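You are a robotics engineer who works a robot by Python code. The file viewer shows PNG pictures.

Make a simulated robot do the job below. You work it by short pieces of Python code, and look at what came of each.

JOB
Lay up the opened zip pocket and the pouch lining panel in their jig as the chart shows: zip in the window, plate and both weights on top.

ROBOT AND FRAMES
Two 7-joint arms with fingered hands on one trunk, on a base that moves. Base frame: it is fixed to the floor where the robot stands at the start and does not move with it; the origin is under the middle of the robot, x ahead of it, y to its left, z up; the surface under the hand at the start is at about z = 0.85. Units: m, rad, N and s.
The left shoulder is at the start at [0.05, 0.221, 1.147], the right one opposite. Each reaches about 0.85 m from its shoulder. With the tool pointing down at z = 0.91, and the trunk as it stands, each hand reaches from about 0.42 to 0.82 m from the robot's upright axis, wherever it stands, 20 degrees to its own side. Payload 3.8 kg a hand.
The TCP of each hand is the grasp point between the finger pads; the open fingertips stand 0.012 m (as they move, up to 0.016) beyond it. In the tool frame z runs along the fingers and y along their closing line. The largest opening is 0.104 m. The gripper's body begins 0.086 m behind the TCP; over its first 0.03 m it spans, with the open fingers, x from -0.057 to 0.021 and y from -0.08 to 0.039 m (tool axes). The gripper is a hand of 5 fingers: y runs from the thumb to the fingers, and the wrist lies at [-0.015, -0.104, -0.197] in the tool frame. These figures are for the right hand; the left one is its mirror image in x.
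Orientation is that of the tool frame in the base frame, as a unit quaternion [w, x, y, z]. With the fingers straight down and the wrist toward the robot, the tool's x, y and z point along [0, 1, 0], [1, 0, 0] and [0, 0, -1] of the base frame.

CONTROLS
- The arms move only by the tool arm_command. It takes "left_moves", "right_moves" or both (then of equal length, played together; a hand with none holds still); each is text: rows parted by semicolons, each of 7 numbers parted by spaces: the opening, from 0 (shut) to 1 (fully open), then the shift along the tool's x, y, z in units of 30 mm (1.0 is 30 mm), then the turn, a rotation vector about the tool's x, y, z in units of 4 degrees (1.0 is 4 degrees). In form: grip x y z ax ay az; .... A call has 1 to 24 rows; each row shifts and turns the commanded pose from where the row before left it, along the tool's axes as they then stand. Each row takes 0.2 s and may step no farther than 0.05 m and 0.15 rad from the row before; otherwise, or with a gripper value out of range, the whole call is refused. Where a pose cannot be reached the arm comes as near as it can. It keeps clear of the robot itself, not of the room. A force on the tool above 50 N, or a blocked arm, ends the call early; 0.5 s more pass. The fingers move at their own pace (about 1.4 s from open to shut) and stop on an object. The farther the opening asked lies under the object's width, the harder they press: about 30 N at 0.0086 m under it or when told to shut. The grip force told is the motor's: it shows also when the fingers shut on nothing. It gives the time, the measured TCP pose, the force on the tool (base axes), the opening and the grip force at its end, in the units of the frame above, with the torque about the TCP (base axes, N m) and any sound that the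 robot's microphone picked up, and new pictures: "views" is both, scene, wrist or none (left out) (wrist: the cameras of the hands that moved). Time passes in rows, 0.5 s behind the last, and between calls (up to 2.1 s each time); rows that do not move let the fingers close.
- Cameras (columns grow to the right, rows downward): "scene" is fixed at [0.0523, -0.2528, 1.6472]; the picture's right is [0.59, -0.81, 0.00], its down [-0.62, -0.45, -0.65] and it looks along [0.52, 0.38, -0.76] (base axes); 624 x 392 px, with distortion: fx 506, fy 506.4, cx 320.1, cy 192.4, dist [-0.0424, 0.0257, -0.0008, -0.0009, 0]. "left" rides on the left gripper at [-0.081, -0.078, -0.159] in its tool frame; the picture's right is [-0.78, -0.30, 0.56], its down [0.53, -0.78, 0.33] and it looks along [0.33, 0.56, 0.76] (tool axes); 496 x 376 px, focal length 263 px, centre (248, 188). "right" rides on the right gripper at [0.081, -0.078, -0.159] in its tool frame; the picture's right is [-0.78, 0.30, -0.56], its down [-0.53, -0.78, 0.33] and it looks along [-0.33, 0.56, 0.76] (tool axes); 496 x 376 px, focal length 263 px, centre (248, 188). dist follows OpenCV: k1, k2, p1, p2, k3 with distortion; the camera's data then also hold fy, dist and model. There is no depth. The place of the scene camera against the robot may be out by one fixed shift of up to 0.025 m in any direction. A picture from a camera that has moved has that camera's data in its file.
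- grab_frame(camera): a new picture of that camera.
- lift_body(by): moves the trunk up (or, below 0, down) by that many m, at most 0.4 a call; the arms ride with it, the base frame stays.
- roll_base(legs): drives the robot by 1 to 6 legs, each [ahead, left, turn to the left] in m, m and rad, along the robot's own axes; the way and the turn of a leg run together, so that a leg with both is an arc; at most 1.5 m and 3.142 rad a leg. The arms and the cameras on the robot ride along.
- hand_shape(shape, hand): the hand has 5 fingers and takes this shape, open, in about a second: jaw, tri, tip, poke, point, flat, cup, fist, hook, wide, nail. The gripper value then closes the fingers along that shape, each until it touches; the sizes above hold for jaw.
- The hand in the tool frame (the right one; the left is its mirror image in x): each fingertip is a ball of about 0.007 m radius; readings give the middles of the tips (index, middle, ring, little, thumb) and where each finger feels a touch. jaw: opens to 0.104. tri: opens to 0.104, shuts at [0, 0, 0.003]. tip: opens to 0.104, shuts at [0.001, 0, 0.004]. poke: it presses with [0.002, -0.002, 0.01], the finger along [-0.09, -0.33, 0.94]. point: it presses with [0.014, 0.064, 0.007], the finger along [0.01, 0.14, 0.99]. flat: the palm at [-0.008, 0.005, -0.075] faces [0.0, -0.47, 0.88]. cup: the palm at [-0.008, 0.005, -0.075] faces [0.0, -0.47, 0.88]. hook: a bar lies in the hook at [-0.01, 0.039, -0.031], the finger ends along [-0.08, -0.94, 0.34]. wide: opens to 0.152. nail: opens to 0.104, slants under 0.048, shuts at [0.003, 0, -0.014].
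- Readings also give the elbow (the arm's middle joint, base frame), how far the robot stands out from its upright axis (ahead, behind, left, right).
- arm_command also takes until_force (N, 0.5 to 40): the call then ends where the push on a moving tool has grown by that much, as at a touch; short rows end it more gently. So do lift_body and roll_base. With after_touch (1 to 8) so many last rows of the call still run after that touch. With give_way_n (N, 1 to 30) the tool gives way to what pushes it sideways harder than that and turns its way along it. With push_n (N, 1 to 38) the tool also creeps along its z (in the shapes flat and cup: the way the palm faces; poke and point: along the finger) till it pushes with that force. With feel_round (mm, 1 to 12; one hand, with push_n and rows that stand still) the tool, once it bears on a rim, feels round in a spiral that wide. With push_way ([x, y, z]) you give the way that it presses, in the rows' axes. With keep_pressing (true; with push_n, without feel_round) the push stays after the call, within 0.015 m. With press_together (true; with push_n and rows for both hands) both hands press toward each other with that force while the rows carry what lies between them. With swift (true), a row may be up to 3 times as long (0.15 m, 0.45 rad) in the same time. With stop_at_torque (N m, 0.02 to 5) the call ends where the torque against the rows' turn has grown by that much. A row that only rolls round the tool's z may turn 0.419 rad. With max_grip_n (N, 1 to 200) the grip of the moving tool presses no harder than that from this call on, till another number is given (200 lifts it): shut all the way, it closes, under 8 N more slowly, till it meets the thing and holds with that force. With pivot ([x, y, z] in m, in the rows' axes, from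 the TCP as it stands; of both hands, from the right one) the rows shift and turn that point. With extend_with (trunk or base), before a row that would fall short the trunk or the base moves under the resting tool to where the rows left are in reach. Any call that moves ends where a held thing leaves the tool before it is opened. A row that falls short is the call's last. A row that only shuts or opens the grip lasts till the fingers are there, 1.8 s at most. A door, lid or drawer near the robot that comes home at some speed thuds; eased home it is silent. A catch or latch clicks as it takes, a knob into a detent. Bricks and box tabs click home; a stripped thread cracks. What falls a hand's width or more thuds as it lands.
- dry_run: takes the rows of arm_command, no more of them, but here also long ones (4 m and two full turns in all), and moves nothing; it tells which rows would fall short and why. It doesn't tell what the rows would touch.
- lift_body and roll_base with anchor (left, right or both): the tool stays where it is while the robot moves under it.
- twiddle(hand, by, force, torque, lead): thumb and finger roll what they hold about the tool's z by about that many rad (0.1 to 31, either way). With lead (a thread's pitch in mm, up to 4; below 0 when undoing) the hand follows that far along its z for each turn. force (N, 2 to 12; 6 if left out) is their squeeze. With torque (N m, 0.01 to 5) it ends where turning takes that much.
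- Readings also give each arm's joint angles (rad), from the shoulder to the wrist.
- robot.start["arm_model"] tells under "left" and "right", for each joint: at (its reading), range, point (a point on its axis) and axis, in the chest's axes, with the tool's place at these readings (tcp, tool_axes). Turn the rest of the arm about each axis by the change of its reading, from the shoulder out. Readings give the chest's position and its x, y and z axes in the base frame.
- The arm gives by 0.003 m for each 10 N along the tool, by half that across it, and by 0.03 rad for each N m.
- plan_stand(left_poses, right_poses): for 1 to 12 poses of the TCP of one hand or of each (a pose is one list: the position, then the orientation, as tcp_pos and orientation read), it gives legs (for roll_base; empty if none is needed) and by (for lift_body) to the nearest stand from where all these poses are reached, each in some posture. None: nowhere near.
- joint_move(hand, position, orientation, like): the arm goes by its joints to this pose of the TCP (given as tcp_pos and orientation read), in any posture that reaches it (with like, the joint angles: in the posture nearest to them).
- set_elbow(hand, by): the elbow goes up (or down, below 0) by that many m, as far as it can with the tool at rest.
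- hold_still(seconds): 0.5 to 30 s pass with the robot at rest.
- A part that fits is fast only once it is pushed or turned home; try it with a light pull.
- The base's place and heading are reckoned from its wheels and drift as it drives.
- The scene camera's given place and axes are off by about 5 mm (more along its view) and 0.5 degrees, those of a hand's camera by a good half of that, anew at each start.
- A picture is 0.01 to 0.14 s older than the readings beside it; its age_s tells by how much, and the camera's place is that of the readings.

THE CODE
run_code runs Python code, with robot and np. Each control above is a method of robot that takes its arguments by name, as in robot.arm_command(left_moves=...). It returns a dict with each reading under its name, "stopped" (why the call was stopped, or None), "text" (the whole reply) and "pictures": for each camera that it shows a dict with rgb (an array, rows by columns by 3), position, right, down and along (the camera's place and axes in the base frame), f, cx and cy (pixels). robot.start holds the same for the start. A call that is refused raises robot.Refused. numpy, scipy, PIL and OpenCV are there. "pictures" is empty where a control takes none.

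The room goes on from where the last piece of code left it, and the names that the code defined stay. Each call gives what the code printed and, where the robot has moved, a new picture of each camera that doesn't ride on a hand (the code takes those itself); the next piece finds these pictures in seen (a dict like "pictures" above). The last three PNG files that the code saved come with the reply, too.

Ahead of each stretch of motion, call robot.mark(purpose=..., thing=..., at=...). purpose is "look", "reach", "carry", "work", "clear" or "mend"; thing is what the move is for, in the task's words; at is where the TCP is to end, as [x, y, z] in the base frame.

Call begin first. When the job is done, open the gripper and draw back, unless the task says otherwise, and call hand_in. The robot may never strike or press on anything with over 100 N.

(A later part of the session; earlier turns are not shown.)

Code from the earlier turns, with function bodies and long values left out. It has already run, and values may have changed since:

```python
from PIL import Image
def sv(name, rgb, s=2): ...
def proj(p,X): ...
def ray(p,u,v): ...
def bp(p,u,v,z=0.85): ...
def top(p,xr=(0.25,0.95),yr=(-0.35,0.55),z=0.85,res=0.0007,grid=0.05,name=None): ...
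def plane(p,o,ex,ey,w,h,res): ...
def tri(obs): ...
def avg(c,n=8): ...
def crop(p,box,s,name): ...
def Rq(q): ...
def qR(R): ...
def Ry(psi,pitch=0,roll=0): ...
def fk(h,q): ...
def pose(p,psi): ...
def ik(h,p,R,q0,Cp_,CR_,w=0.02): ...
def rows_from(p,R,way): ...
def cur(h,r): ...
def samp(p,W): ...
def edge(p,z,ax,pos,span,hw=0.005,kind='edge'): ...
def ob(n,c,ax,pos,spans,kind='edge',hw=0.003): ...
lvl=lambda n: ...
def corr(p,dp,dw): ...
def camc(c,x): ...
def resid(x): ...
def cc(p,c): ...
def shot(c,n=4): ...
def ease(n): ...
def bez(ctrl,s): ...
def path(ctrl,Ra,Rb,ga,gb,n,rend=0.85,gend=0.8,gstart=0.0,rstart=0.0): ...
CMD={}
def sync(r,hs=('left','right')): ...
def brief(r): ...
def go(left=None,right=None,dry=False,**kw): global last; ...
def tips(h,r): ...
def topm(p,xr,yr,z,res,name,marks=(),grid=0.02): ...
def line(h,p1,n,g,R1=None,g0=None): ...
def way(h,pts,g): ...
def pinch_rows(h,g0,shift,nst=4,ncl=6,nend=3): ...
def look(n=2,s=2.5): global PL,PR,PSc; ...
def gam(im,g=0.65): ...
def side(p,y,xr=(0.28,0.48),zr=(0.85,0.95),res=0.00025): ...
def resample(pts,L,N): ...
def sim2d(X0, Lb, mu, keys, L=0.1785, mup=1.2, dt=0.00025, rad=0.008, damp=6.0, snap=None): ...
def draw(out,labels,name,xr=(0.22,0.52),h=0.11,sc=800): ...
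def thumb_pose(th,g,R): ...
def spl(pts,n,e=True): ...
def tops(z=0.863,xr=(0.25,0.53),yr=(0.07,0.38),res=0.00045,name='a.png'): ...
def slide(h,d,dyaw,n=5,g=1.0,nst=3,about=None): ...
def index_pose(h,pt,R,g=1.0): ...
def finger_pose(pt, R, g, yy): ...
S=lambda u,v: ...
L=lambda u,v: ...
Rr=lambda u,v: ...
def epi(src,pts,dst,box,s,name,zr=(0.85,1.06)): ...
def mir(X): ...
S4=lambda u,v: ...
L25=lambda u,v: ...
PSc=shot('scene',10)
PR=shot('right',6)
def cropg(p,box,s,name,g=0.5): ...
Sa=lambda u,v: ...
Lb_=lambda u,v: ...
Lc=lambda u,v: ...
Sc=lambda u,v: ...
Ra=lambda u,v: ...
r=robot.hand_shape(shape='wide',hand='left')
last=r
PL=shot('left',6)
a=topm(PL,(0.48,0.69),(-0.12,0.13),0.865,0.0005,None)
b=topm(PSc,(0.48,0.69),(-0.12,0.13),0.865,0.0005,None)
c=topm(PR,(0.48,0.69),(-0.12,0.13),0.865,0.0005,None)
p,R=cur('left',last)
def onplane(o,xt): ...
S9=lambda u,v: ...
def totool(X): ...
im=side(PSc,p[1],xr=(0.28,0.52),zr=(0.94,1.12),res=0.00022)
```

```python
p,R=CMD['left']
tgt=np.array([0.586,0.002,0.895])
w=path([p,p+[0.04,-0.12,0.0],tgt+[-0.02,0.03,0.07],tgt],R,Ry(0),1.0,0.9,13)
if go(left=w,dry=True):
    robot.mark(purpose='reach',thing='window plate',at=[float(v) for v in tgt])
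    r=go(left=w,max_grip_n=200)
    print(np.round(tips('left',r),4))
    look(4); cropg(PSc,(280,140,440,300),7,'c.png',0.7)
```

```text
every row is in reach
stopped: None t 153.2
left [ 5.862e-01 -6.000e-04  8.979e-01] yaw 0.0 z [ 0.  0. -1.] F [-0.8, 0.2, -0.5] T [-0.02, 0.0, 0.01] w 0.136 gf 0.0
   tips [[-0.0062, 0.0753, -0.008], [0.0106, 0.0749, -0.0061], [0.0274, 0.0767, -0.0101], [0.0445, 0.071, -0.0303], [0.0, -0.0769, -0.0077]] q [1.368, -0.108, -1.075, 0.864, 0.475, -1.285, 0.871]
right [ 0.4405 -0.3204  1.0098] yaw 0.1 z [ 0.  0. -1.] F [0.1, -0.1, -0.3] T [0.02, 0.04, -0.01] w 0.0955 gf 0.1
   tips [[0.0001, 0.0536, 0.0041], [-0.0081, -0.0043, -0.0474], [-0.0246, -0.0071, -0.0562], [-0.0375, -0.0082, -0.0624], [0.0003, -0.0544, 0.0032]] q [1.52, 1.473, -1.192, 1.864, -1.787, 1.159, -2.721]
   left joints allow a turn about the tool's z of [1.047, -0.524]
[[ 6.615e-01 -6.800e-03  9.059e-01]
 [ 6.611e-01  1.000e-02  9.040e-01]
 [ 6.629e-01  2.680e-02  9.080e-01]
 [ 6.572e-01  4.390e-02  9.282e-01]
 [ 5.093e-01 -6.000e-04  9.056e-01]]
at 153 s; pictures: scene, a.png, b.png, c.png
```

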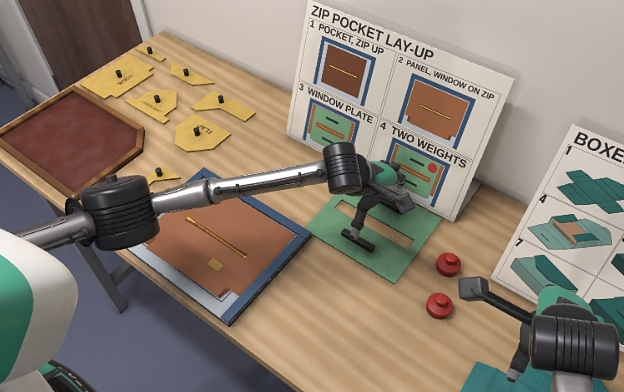

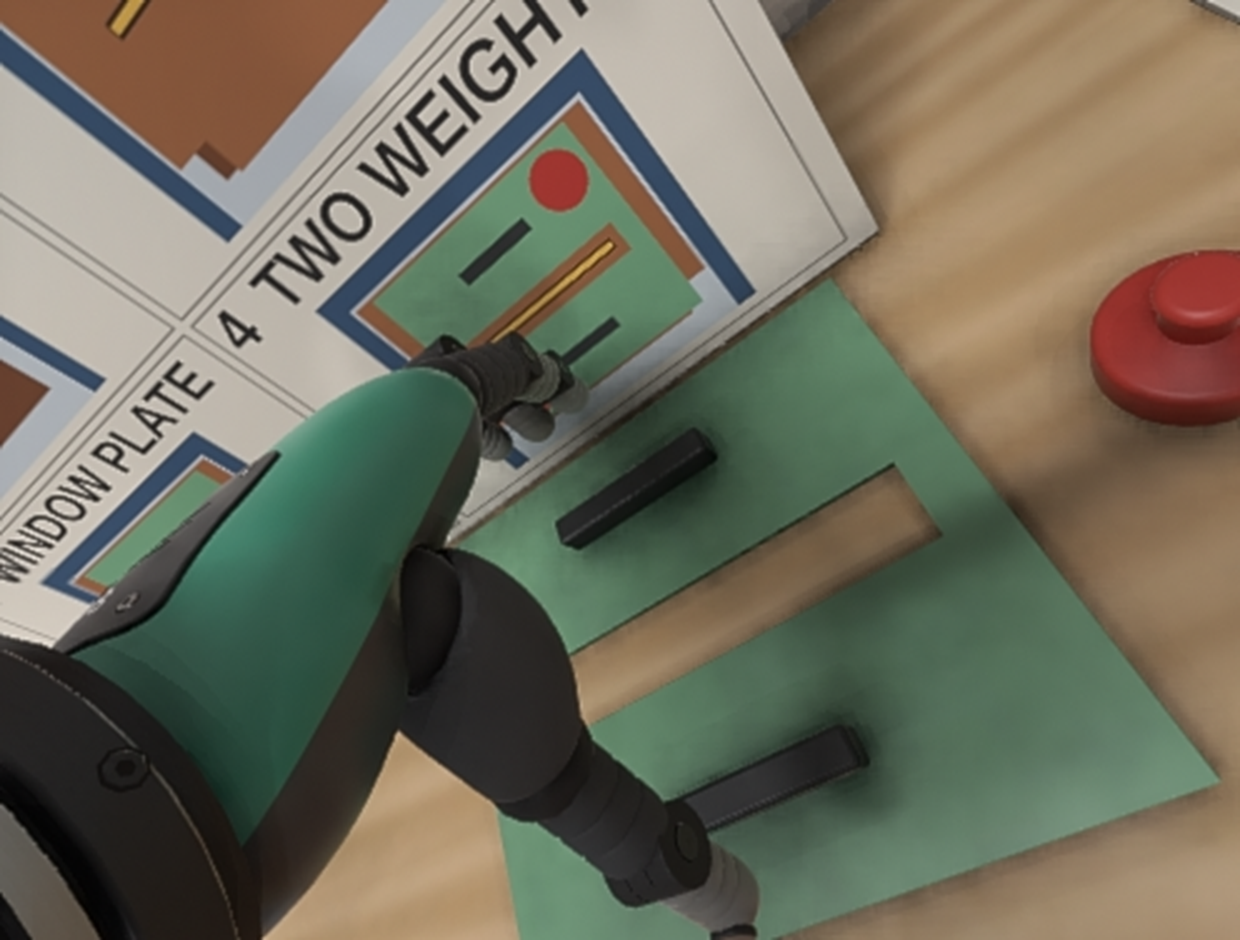

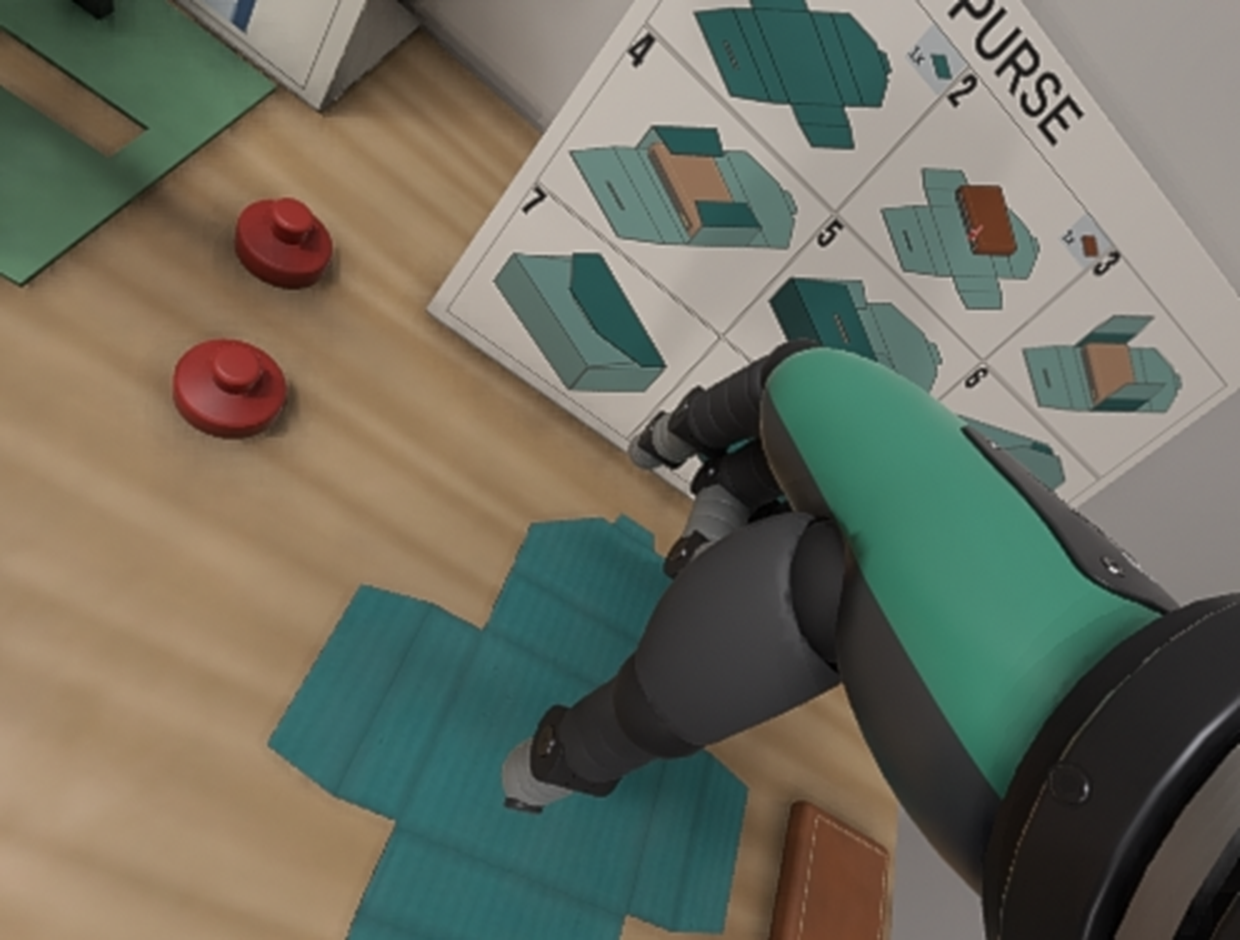

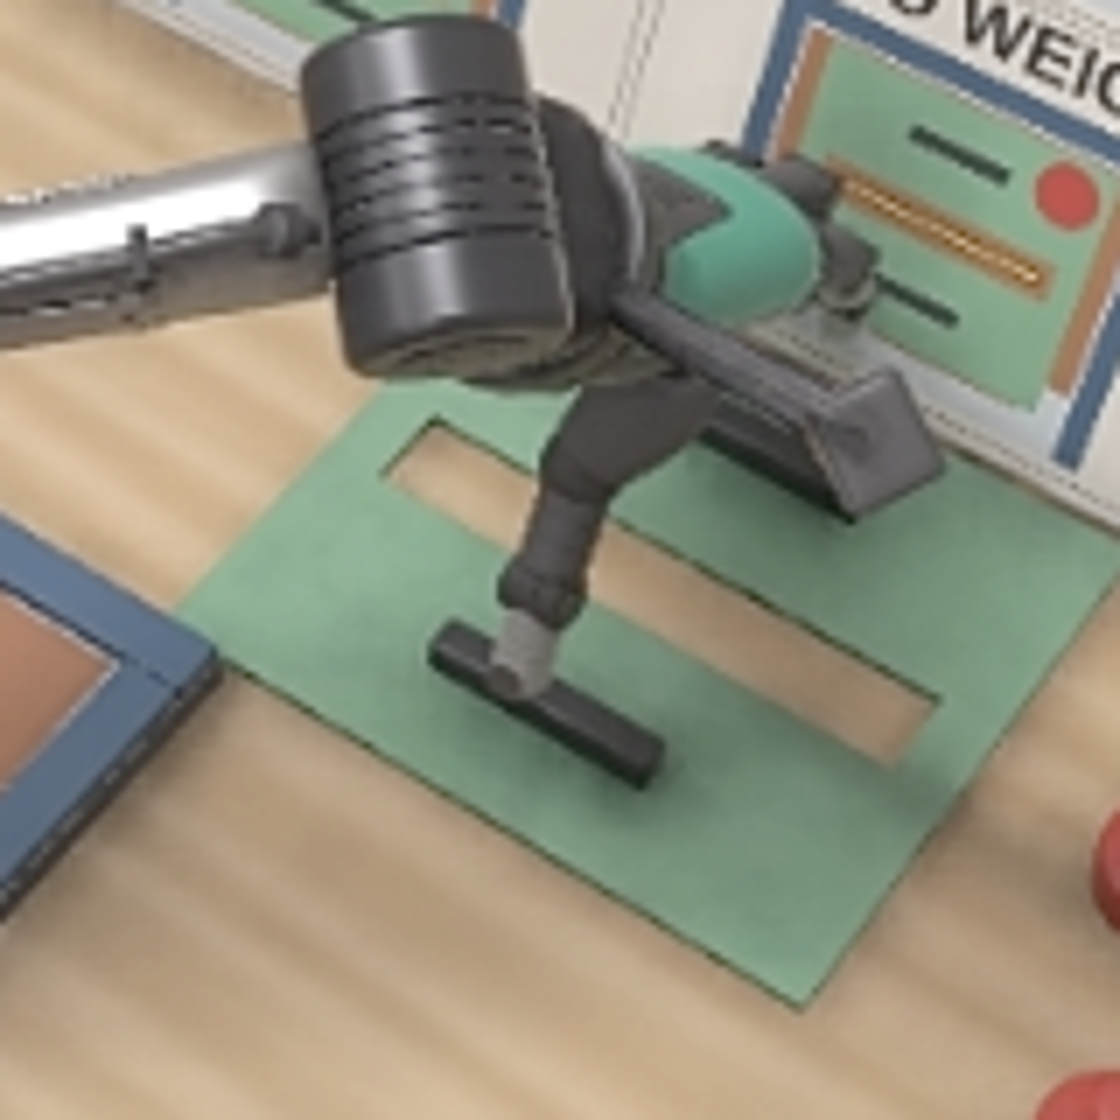

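```python
p,R=cur('left',last)
for nm,o,xt in (('th tip',L25(722,895),0),('th ip',L25(662,857),0),('th mcp',L25(562,778),0)): print(nm,onplane(o,xt))
print('win',[edge(PL,0.8532,'x',x,(-0.06,-0.03),0.006) for x in (0.572,0.6013)],edge(PL,0.8532,'y',-0.078,(0.578,0.596),0.006),'right',edge(PL,0.8532,'y',-0.095,(0.52,0.56),0.006),edge(PL,0.8532,'y',-0.095,(0.62,0.66),0.006),'near',edge(PL,0.8532,'x',0.497,(-0.08,-0.05),0.006))
a=topm(PL,(0.48,0.69),(-0.12,0.13),0.865,0.0003,None); Image.fromarray(a).save('a.png')
print('weight', tri([L25(1200,283),(PR,293/2.5-.5,215/2.5-.5)]), tri([L25(1200,283),Sc(435,148)]))
cropg(PL,(200,290,330,376),8,'b.png')
```

```text
th tip [ 0.     -0.0747 -0.0057]
th ip [ 0.     -0.065  -0.0254]
th mcp [-0.     -0.0488 -0.0519]
win [np.float64(0.5759999999999998), np.float64(0.6017999999999999)] -0.08070000000000004 right -0.09900000000000003 -0.09880000000000003 near 0.49839999999999995
weight (array([ 0.58858601, -0.15829214,  0.88030773]), [array([0.1, 1. ]), array([ 0.4, -0.2])]) (array([ 0.58556912, -0.15574297,  0.88488857]), [array([0.4, 2.7]), array([ 0.6, -0.5])])
at 153 s; pictures: a.png, b.png
```

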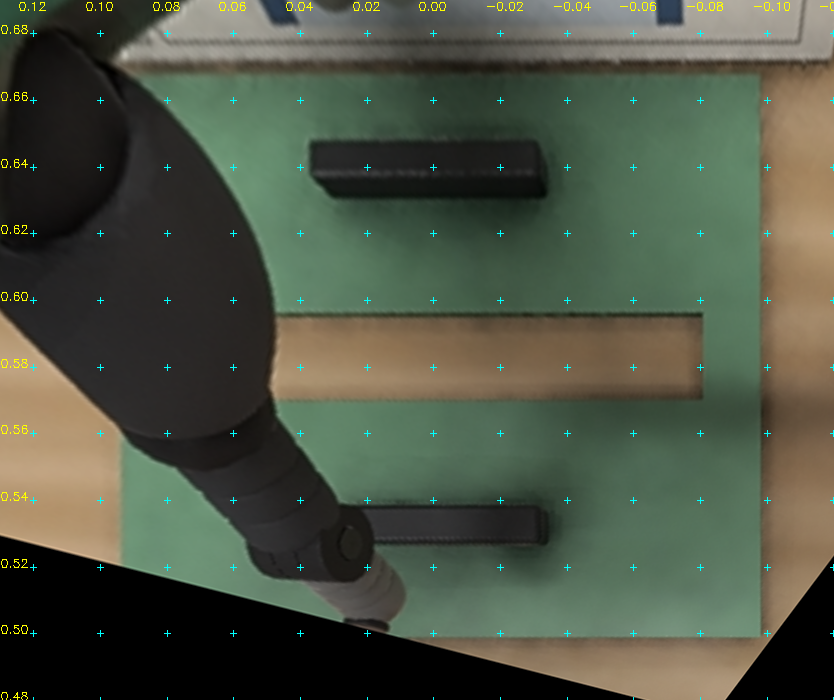

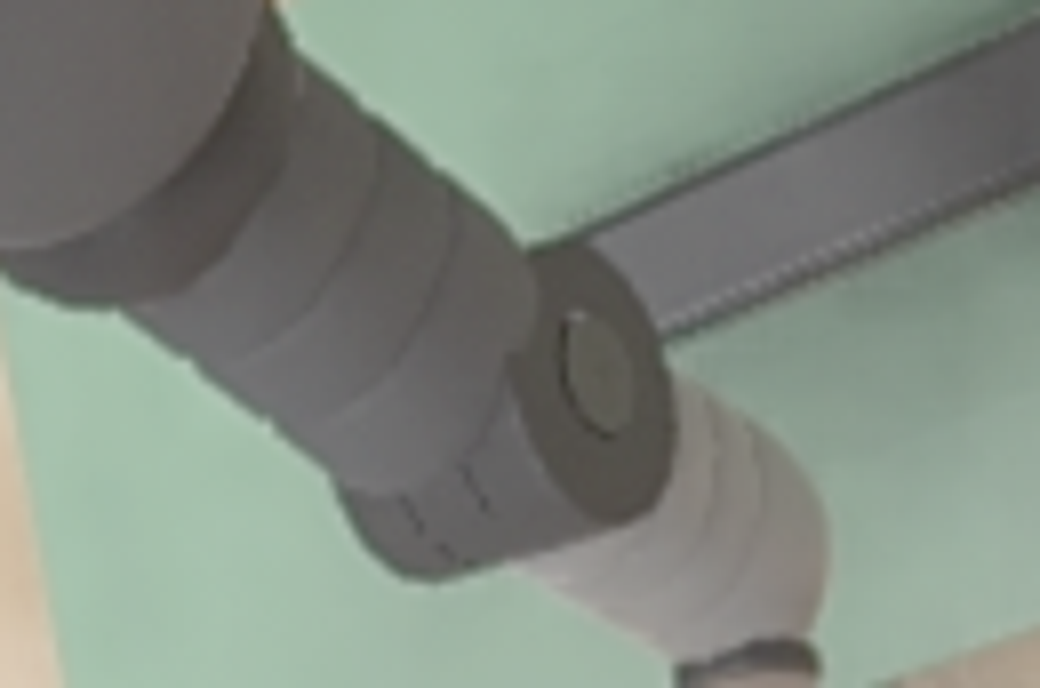

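```python
p,R=CMD['left']; off=cur('left',last)[0]-p; print(off)
tg=np.array([0.5877,-0.0012,0.852])-off
pts=[p+(tg-p)*np.array([min(1,s*2),min(1,s*2),s]) for s in (0.17,0.34,0.5,0.66,0.8,0.9,1.0)]
w=[(g,q,R) for g,q in zip((0.89,0.88,0.87,0.865,0.865,0.865,0.865),pts)]
robot.mark(purpose='reach',thing='window plate',at=[0.5877,-0.0012,0.857])
r=go(left=w,until_force=2.0)
print(np.round(tips('left',r),4))
look(3); cropg(PSc,(280,140,440,300),7,'c.png',0.7)
```

```text
[ 0.0002 -0.0026  0.0029]
stopped: stopped in row 7 (left hand): the force on the tool changed by as much as was asked; the commanded pose now lies on the row's line, as far along as the tool got t 155.7
left [0.5868 0.0011 0.856 ] yaw 0.0 z [ 0.003 -0.003 -1.   ] F [-0.1, -0.5, 0.6] T [0.0, -0.05, 0.03] w 0.1308 gf 0.1
   tips [[-0.0058, 0.0723, -0.0053], [0.0103, 0.0737, -0.0051], [0.0271, 0.0726, -0.0088], [0.0428, 0.0684, -0.028], [0.0, -0.0733, -0.0063]] q [1.381, -0.096, -1.253, 0.803, 0.583, -1.164, 0.949]
right [ 0.4405 -0.3203  1.0102] yaw 0.1 z [ 0.  0. -1.] F [0.5, -0.7, 0.6] T [0.03, 0.02, 0.03] w 0.0955 gf 0.0
   tips [[0.0001, 0.0536, 0.0041], [-0.0081, -0.0043, -0.0474], [-0.0246, -0.0071, -0.0562], [-0.0375, -0.0082, -0.0624], [0.0003, -0.0544, 0.0032]] q [1.517, 1.471, -1.196, 1.862, -1.789, 1.154, -2.719]
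   left_touch [None, [0.008, 0.0757, 0.0032], None, None, None]
   left joints allow a turn about the tool's z of [1.047, -0.349]
   stopped in row 7 (left hand) the force on the tool changed by as much as was asked; the commanded pose now lies on the row's line, as far along as the tool got
[[ 0.6591 -0.0047  0.8615]
 [ 0.6605  0.0114  0.8613]
 [ 0.6594  0.0282  0.8649]
 [ 0.6551  0.044   0.8841]
 [ 0.5135  0.0011  0.8621]]
at 156 s; pictures: scene, a.png, b.png, c.png
```

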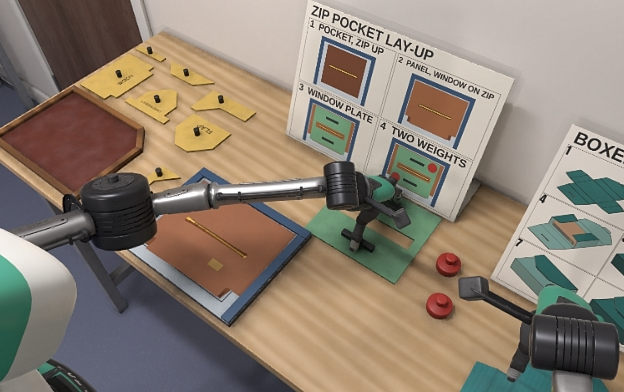

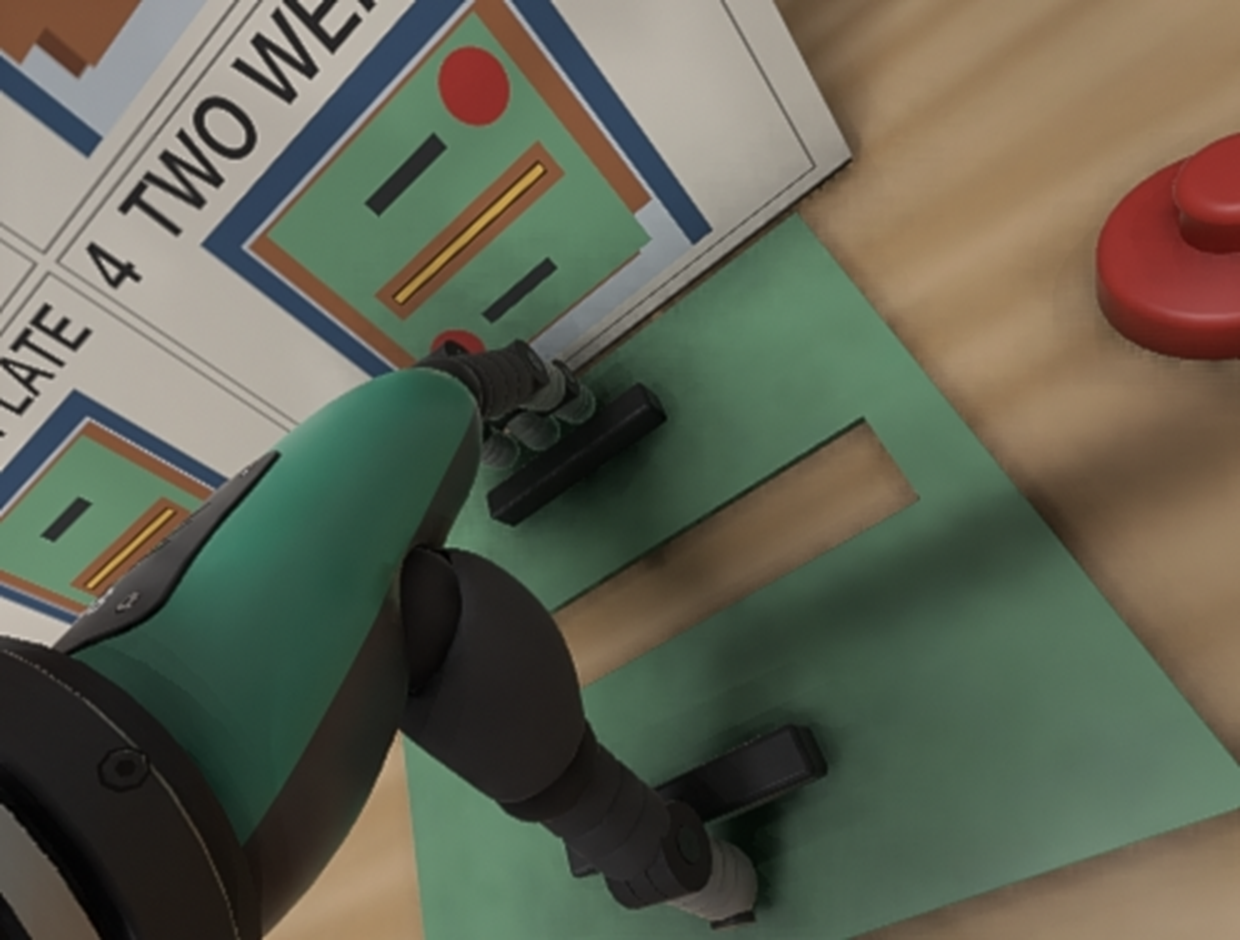

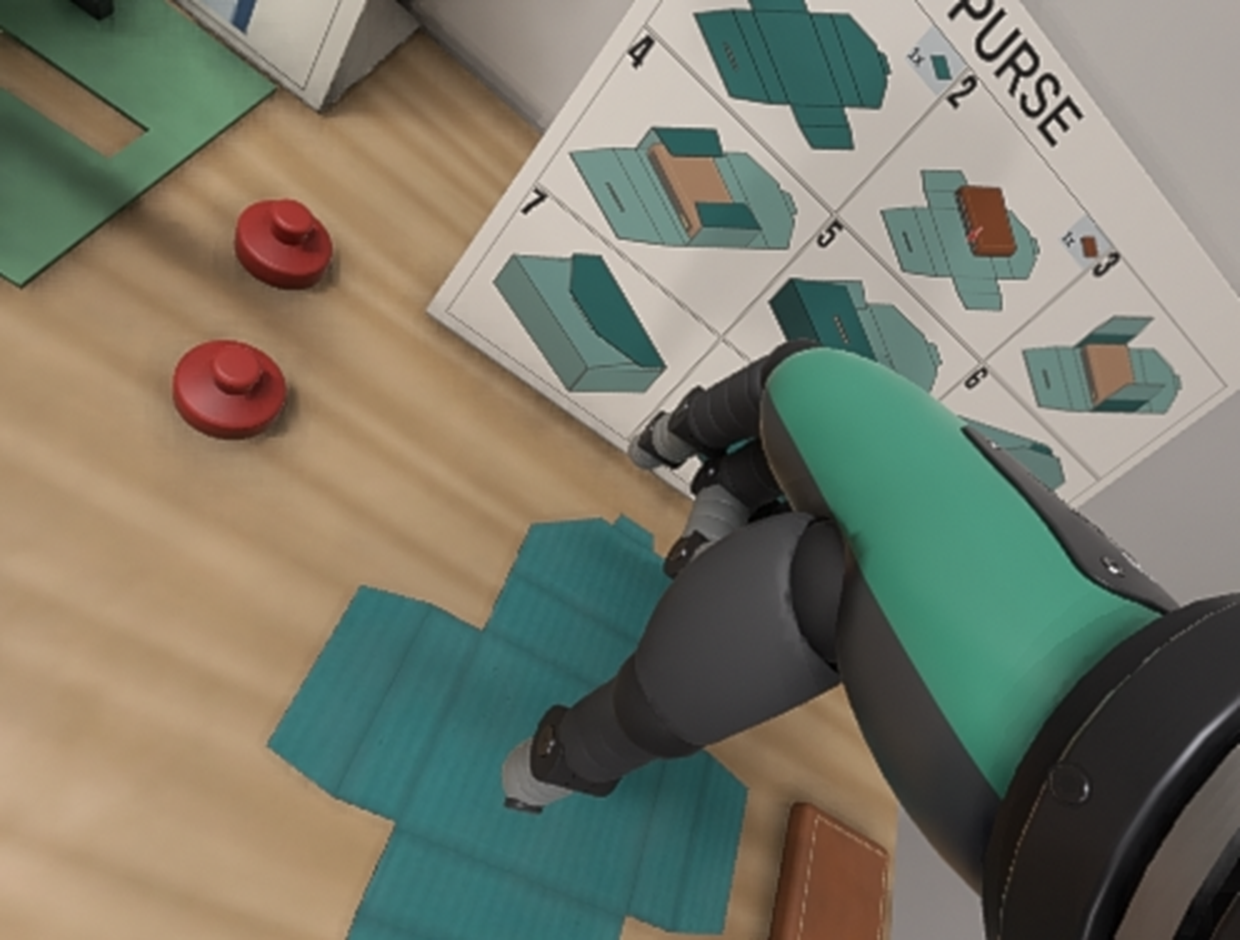

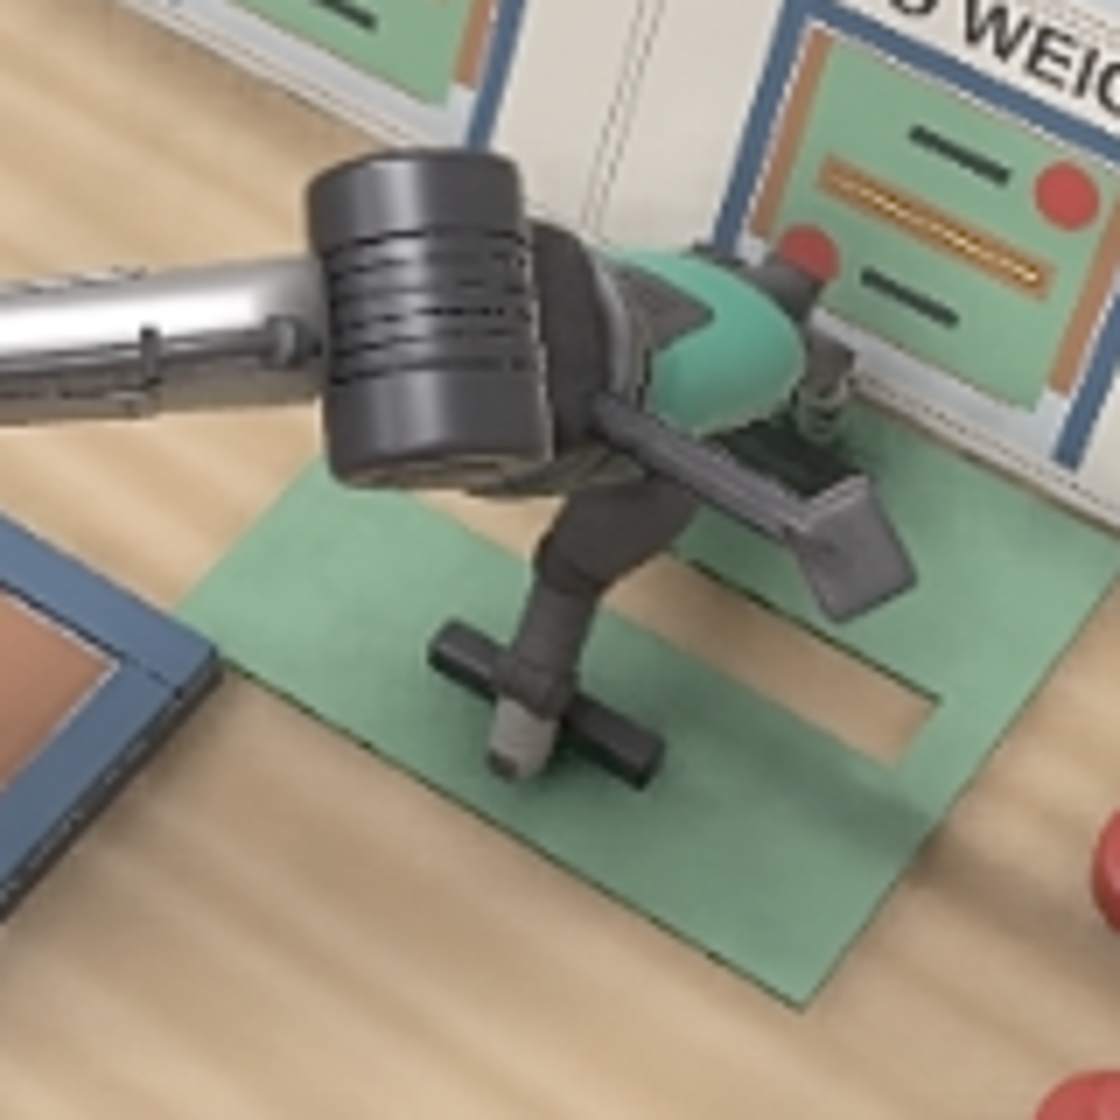

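```python
p,R=CMD['left']; R=Ry(0)
w=[(0.865,p+[0.0005,0,0.0015],R),(0.81,p+[0.0007,0,0.0025],R),(0.0,p+[0.0007,0,0.0025],R),(0.0,p+[0.0007,0,0.0025],R)]
r=go(left=w,max_grip_n=20)
print(np.round(tips('left',r),4))
look(3); cropg(PSc,(280,140,440,300),7,'c.png',0.7)
```

```text
stopped: None t 157.3
left [0.5866 0.0015 0.8606] yaw -0.2 z [ 0.001 -0.004 -1.   ] F [-1.0, 0.8, 1.7] T [-0.03, 0.0, -0.13] w 0.1232 gf 20.3
   tips [[-0.0068, 0.0666, -0.0029], [0.0102, 0.067, -0.0023], [0.0273, 0.0667, -0.0039], [0.0424, 0.0624, -0.0226], [0.0007, -0.0657, -0.0017]] q [1.408, -0.093, -1.299, 0.796, 0.637, -1.154, 0.956]
right [ 0.4391 -0.3199  1.0111] yaw 0.1 z [ 0.001 -0.001 -1.   ] F [-0.3, 0.7, -0.1] T [-0.05, 0.01, 0.01] w 0.0955 gf 0.0
   tips [[0.0001, 0.0536, 0.0041], [-0.0081, -0.0043, -0.0474], [-0.0246, -0.0071, -0.0562], [-0.0375, -0.0082, -0.0624], [0.0003, -0.0544, 0.0032]] q [1.515, 1.471, -1.196, 1.862, -1.791, 1.154, -2.719]
   left_mean force [-0.31, -0.02, 1.15]
   left_touch [[-0.0063, 0.0628, -0.007], [0.0109, 0.0615, -0.0027], [0.0274, 0.0627, -0.0064], None, [0.0007, -0.0599, -0.0071]]
   right_mean force [0.17, 0.16, 0.13]
   left joints allow a turn about the tool's z of [1.047, -0.349]
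[[ 0.6532 -0.0056  0.8636]
 [ 0.6536  0.0114  0.863 ]
 [ 0.6534  0.0285  0.8645]
 [ 0.6491  0.0437  0.8831]
 [ 0.5209  0.0025  0.8622]]
at 157 s; pictures: scene, a.png, b.png, c.png
```

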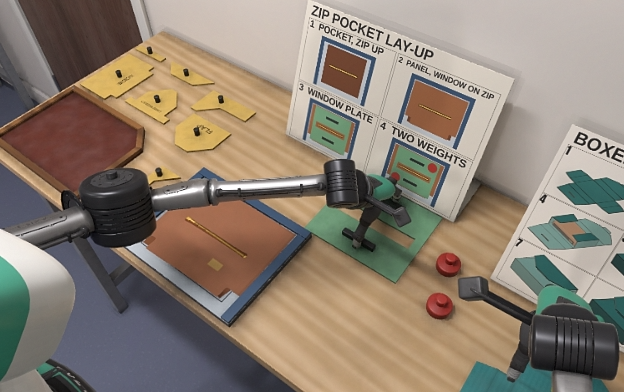

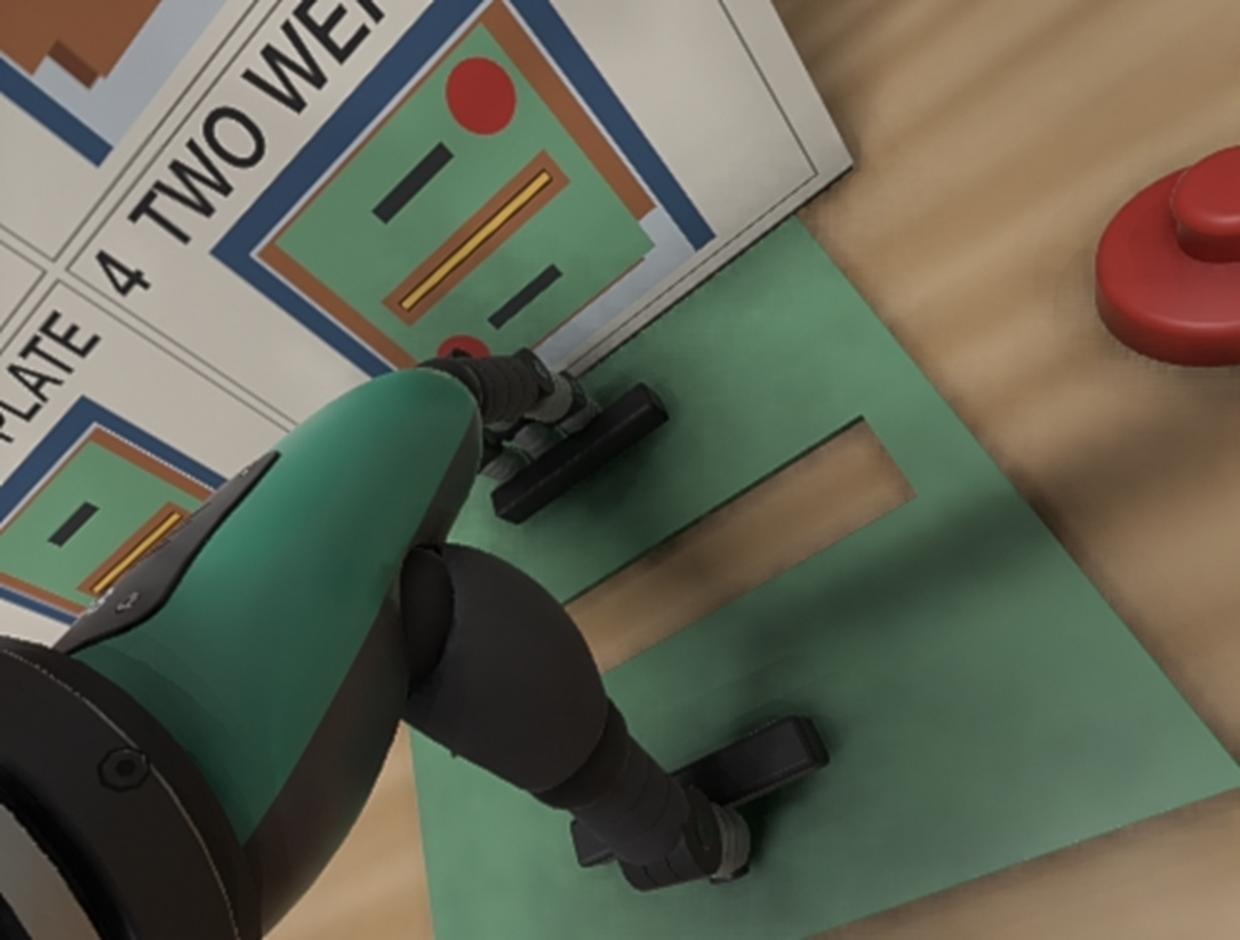

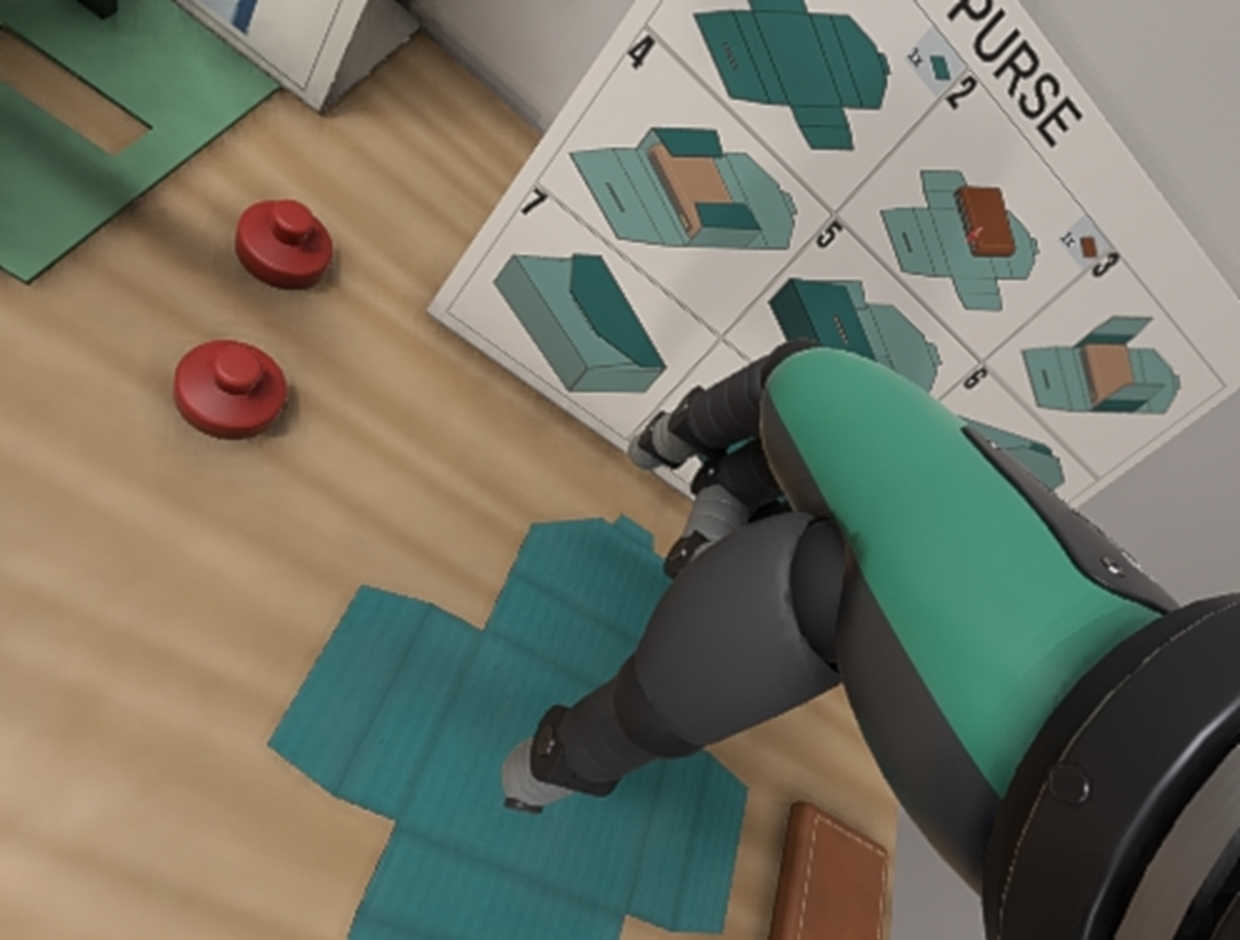

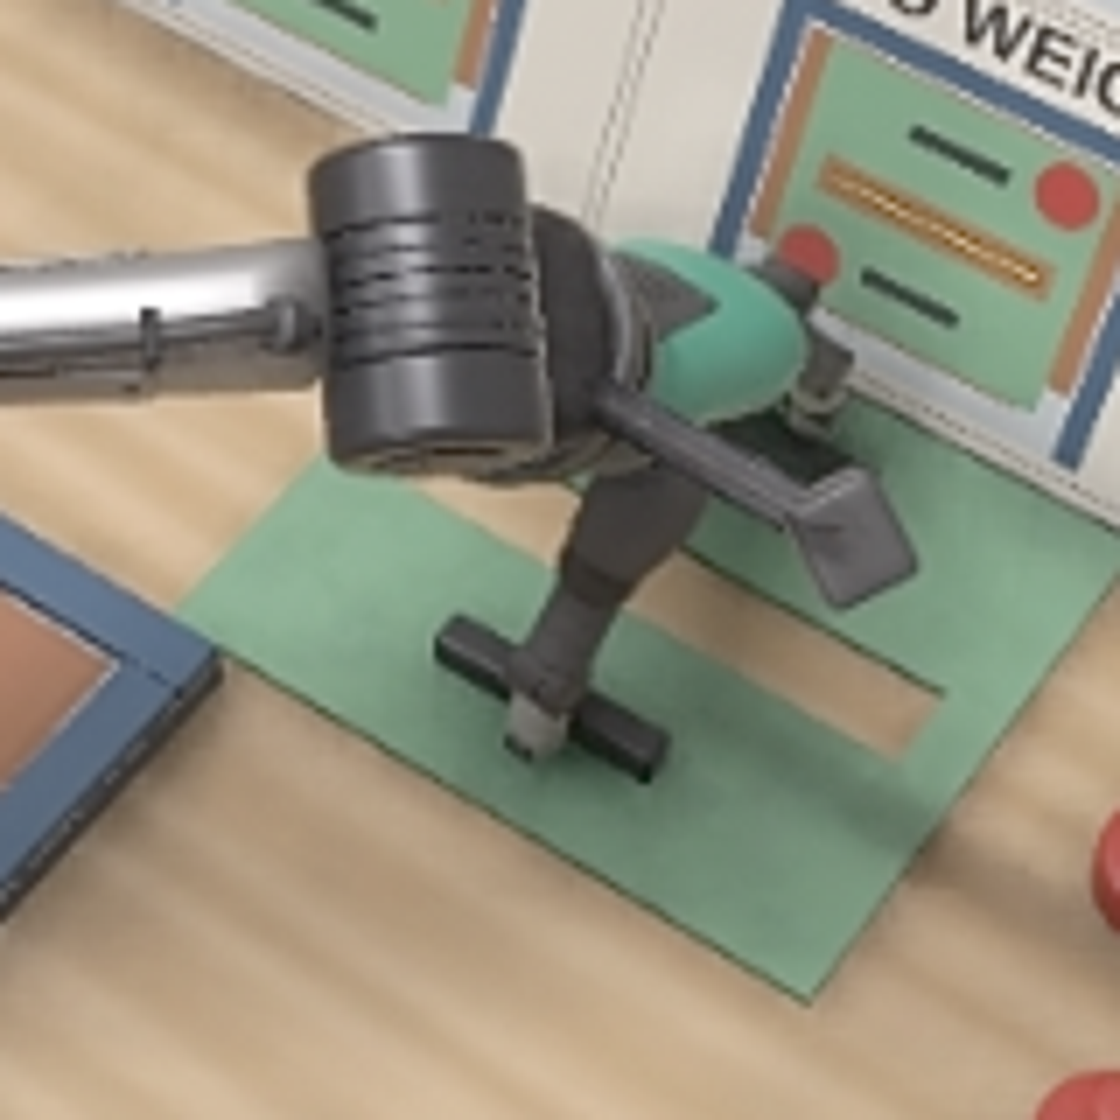

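```python
p,R=CMD['left']
w=[(0.0,p+np.array(d),R) for d in ((-0.0015,0,0.002),(-0.0025,0,0.006),(-0.003,0,0.012),(-0.003,0,0.019),(-0.004,0.001,0.026),(-0.006,0.003,0.032))]
robot.mark(purpose='carry',thing='window plate',at=[float(v) for v in w[-1][1]])
r=go(left=w)
print(np.round(tips('left',r),4))
look(3); cropg(PSc,(280,140,440,300),7,'c.png',0.7)
```

```text
stopped: None t 159.0
left [0.5823 0.0049 0.892 ] yaw 0.0 z [-0.004  0.004 -1.   ] F [0.4, -0.3, -1.9] T [-0.01, -0.02, 0.0] w 0.1214 gf 19.9
   tips [[-0.0068, 0.0666, -0.0029], [0.0102, 0.067, -0.0023], [0.0285, 0.0668, -0.0044], [0.0424, 0.0624, -0.0226], [0.0007, -0.0657, -0.0017]] q [1.525, -0.033, -1.442, 0.892, 0.805, -1.189, 1.021]
right [ 0.4396 -0.32    1.0108] yaw 0.1 z [ 0.  0. -1.] F [-0.6, -0.3, 0.2] T [0.01, -0.01, 0.04] w 0.0955 gf 0.0
   tips [[0.0001, 0.0536, 0.0041], [-0.0081, -0.0043, -0.0474], [-0.0246, -0.0071, -0.0562], [-0.0375, -0.0082, -0.0624], [0.0003, -0.0544, 0.0032]] q [1.513, 1.471, -1.197, 1.862, -1.791, 1.15, -2.719]
   left_touch [[-0.0056, 0.0623, -0.0063], [0.0113, 0.0613, -0.0017], [0.0273, 0.0621, -0.0045], None, [-0.0004, -0.0598, -0.0063]]
   left joints allow a turn about the tool's z of [1.047, -0.524]
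[[ 0.6489 -0.0019  0.8946]
 [ 0.6493  0.0151  0.8941]
 [ 0.6491  0.0334  0.8962]
 [ 0.6448  0.0472  0.9145]
 [ 0.5166  0.0056  0.894 ]]
at 159 s; pictures: scene, a.png, b.png, c.png
```

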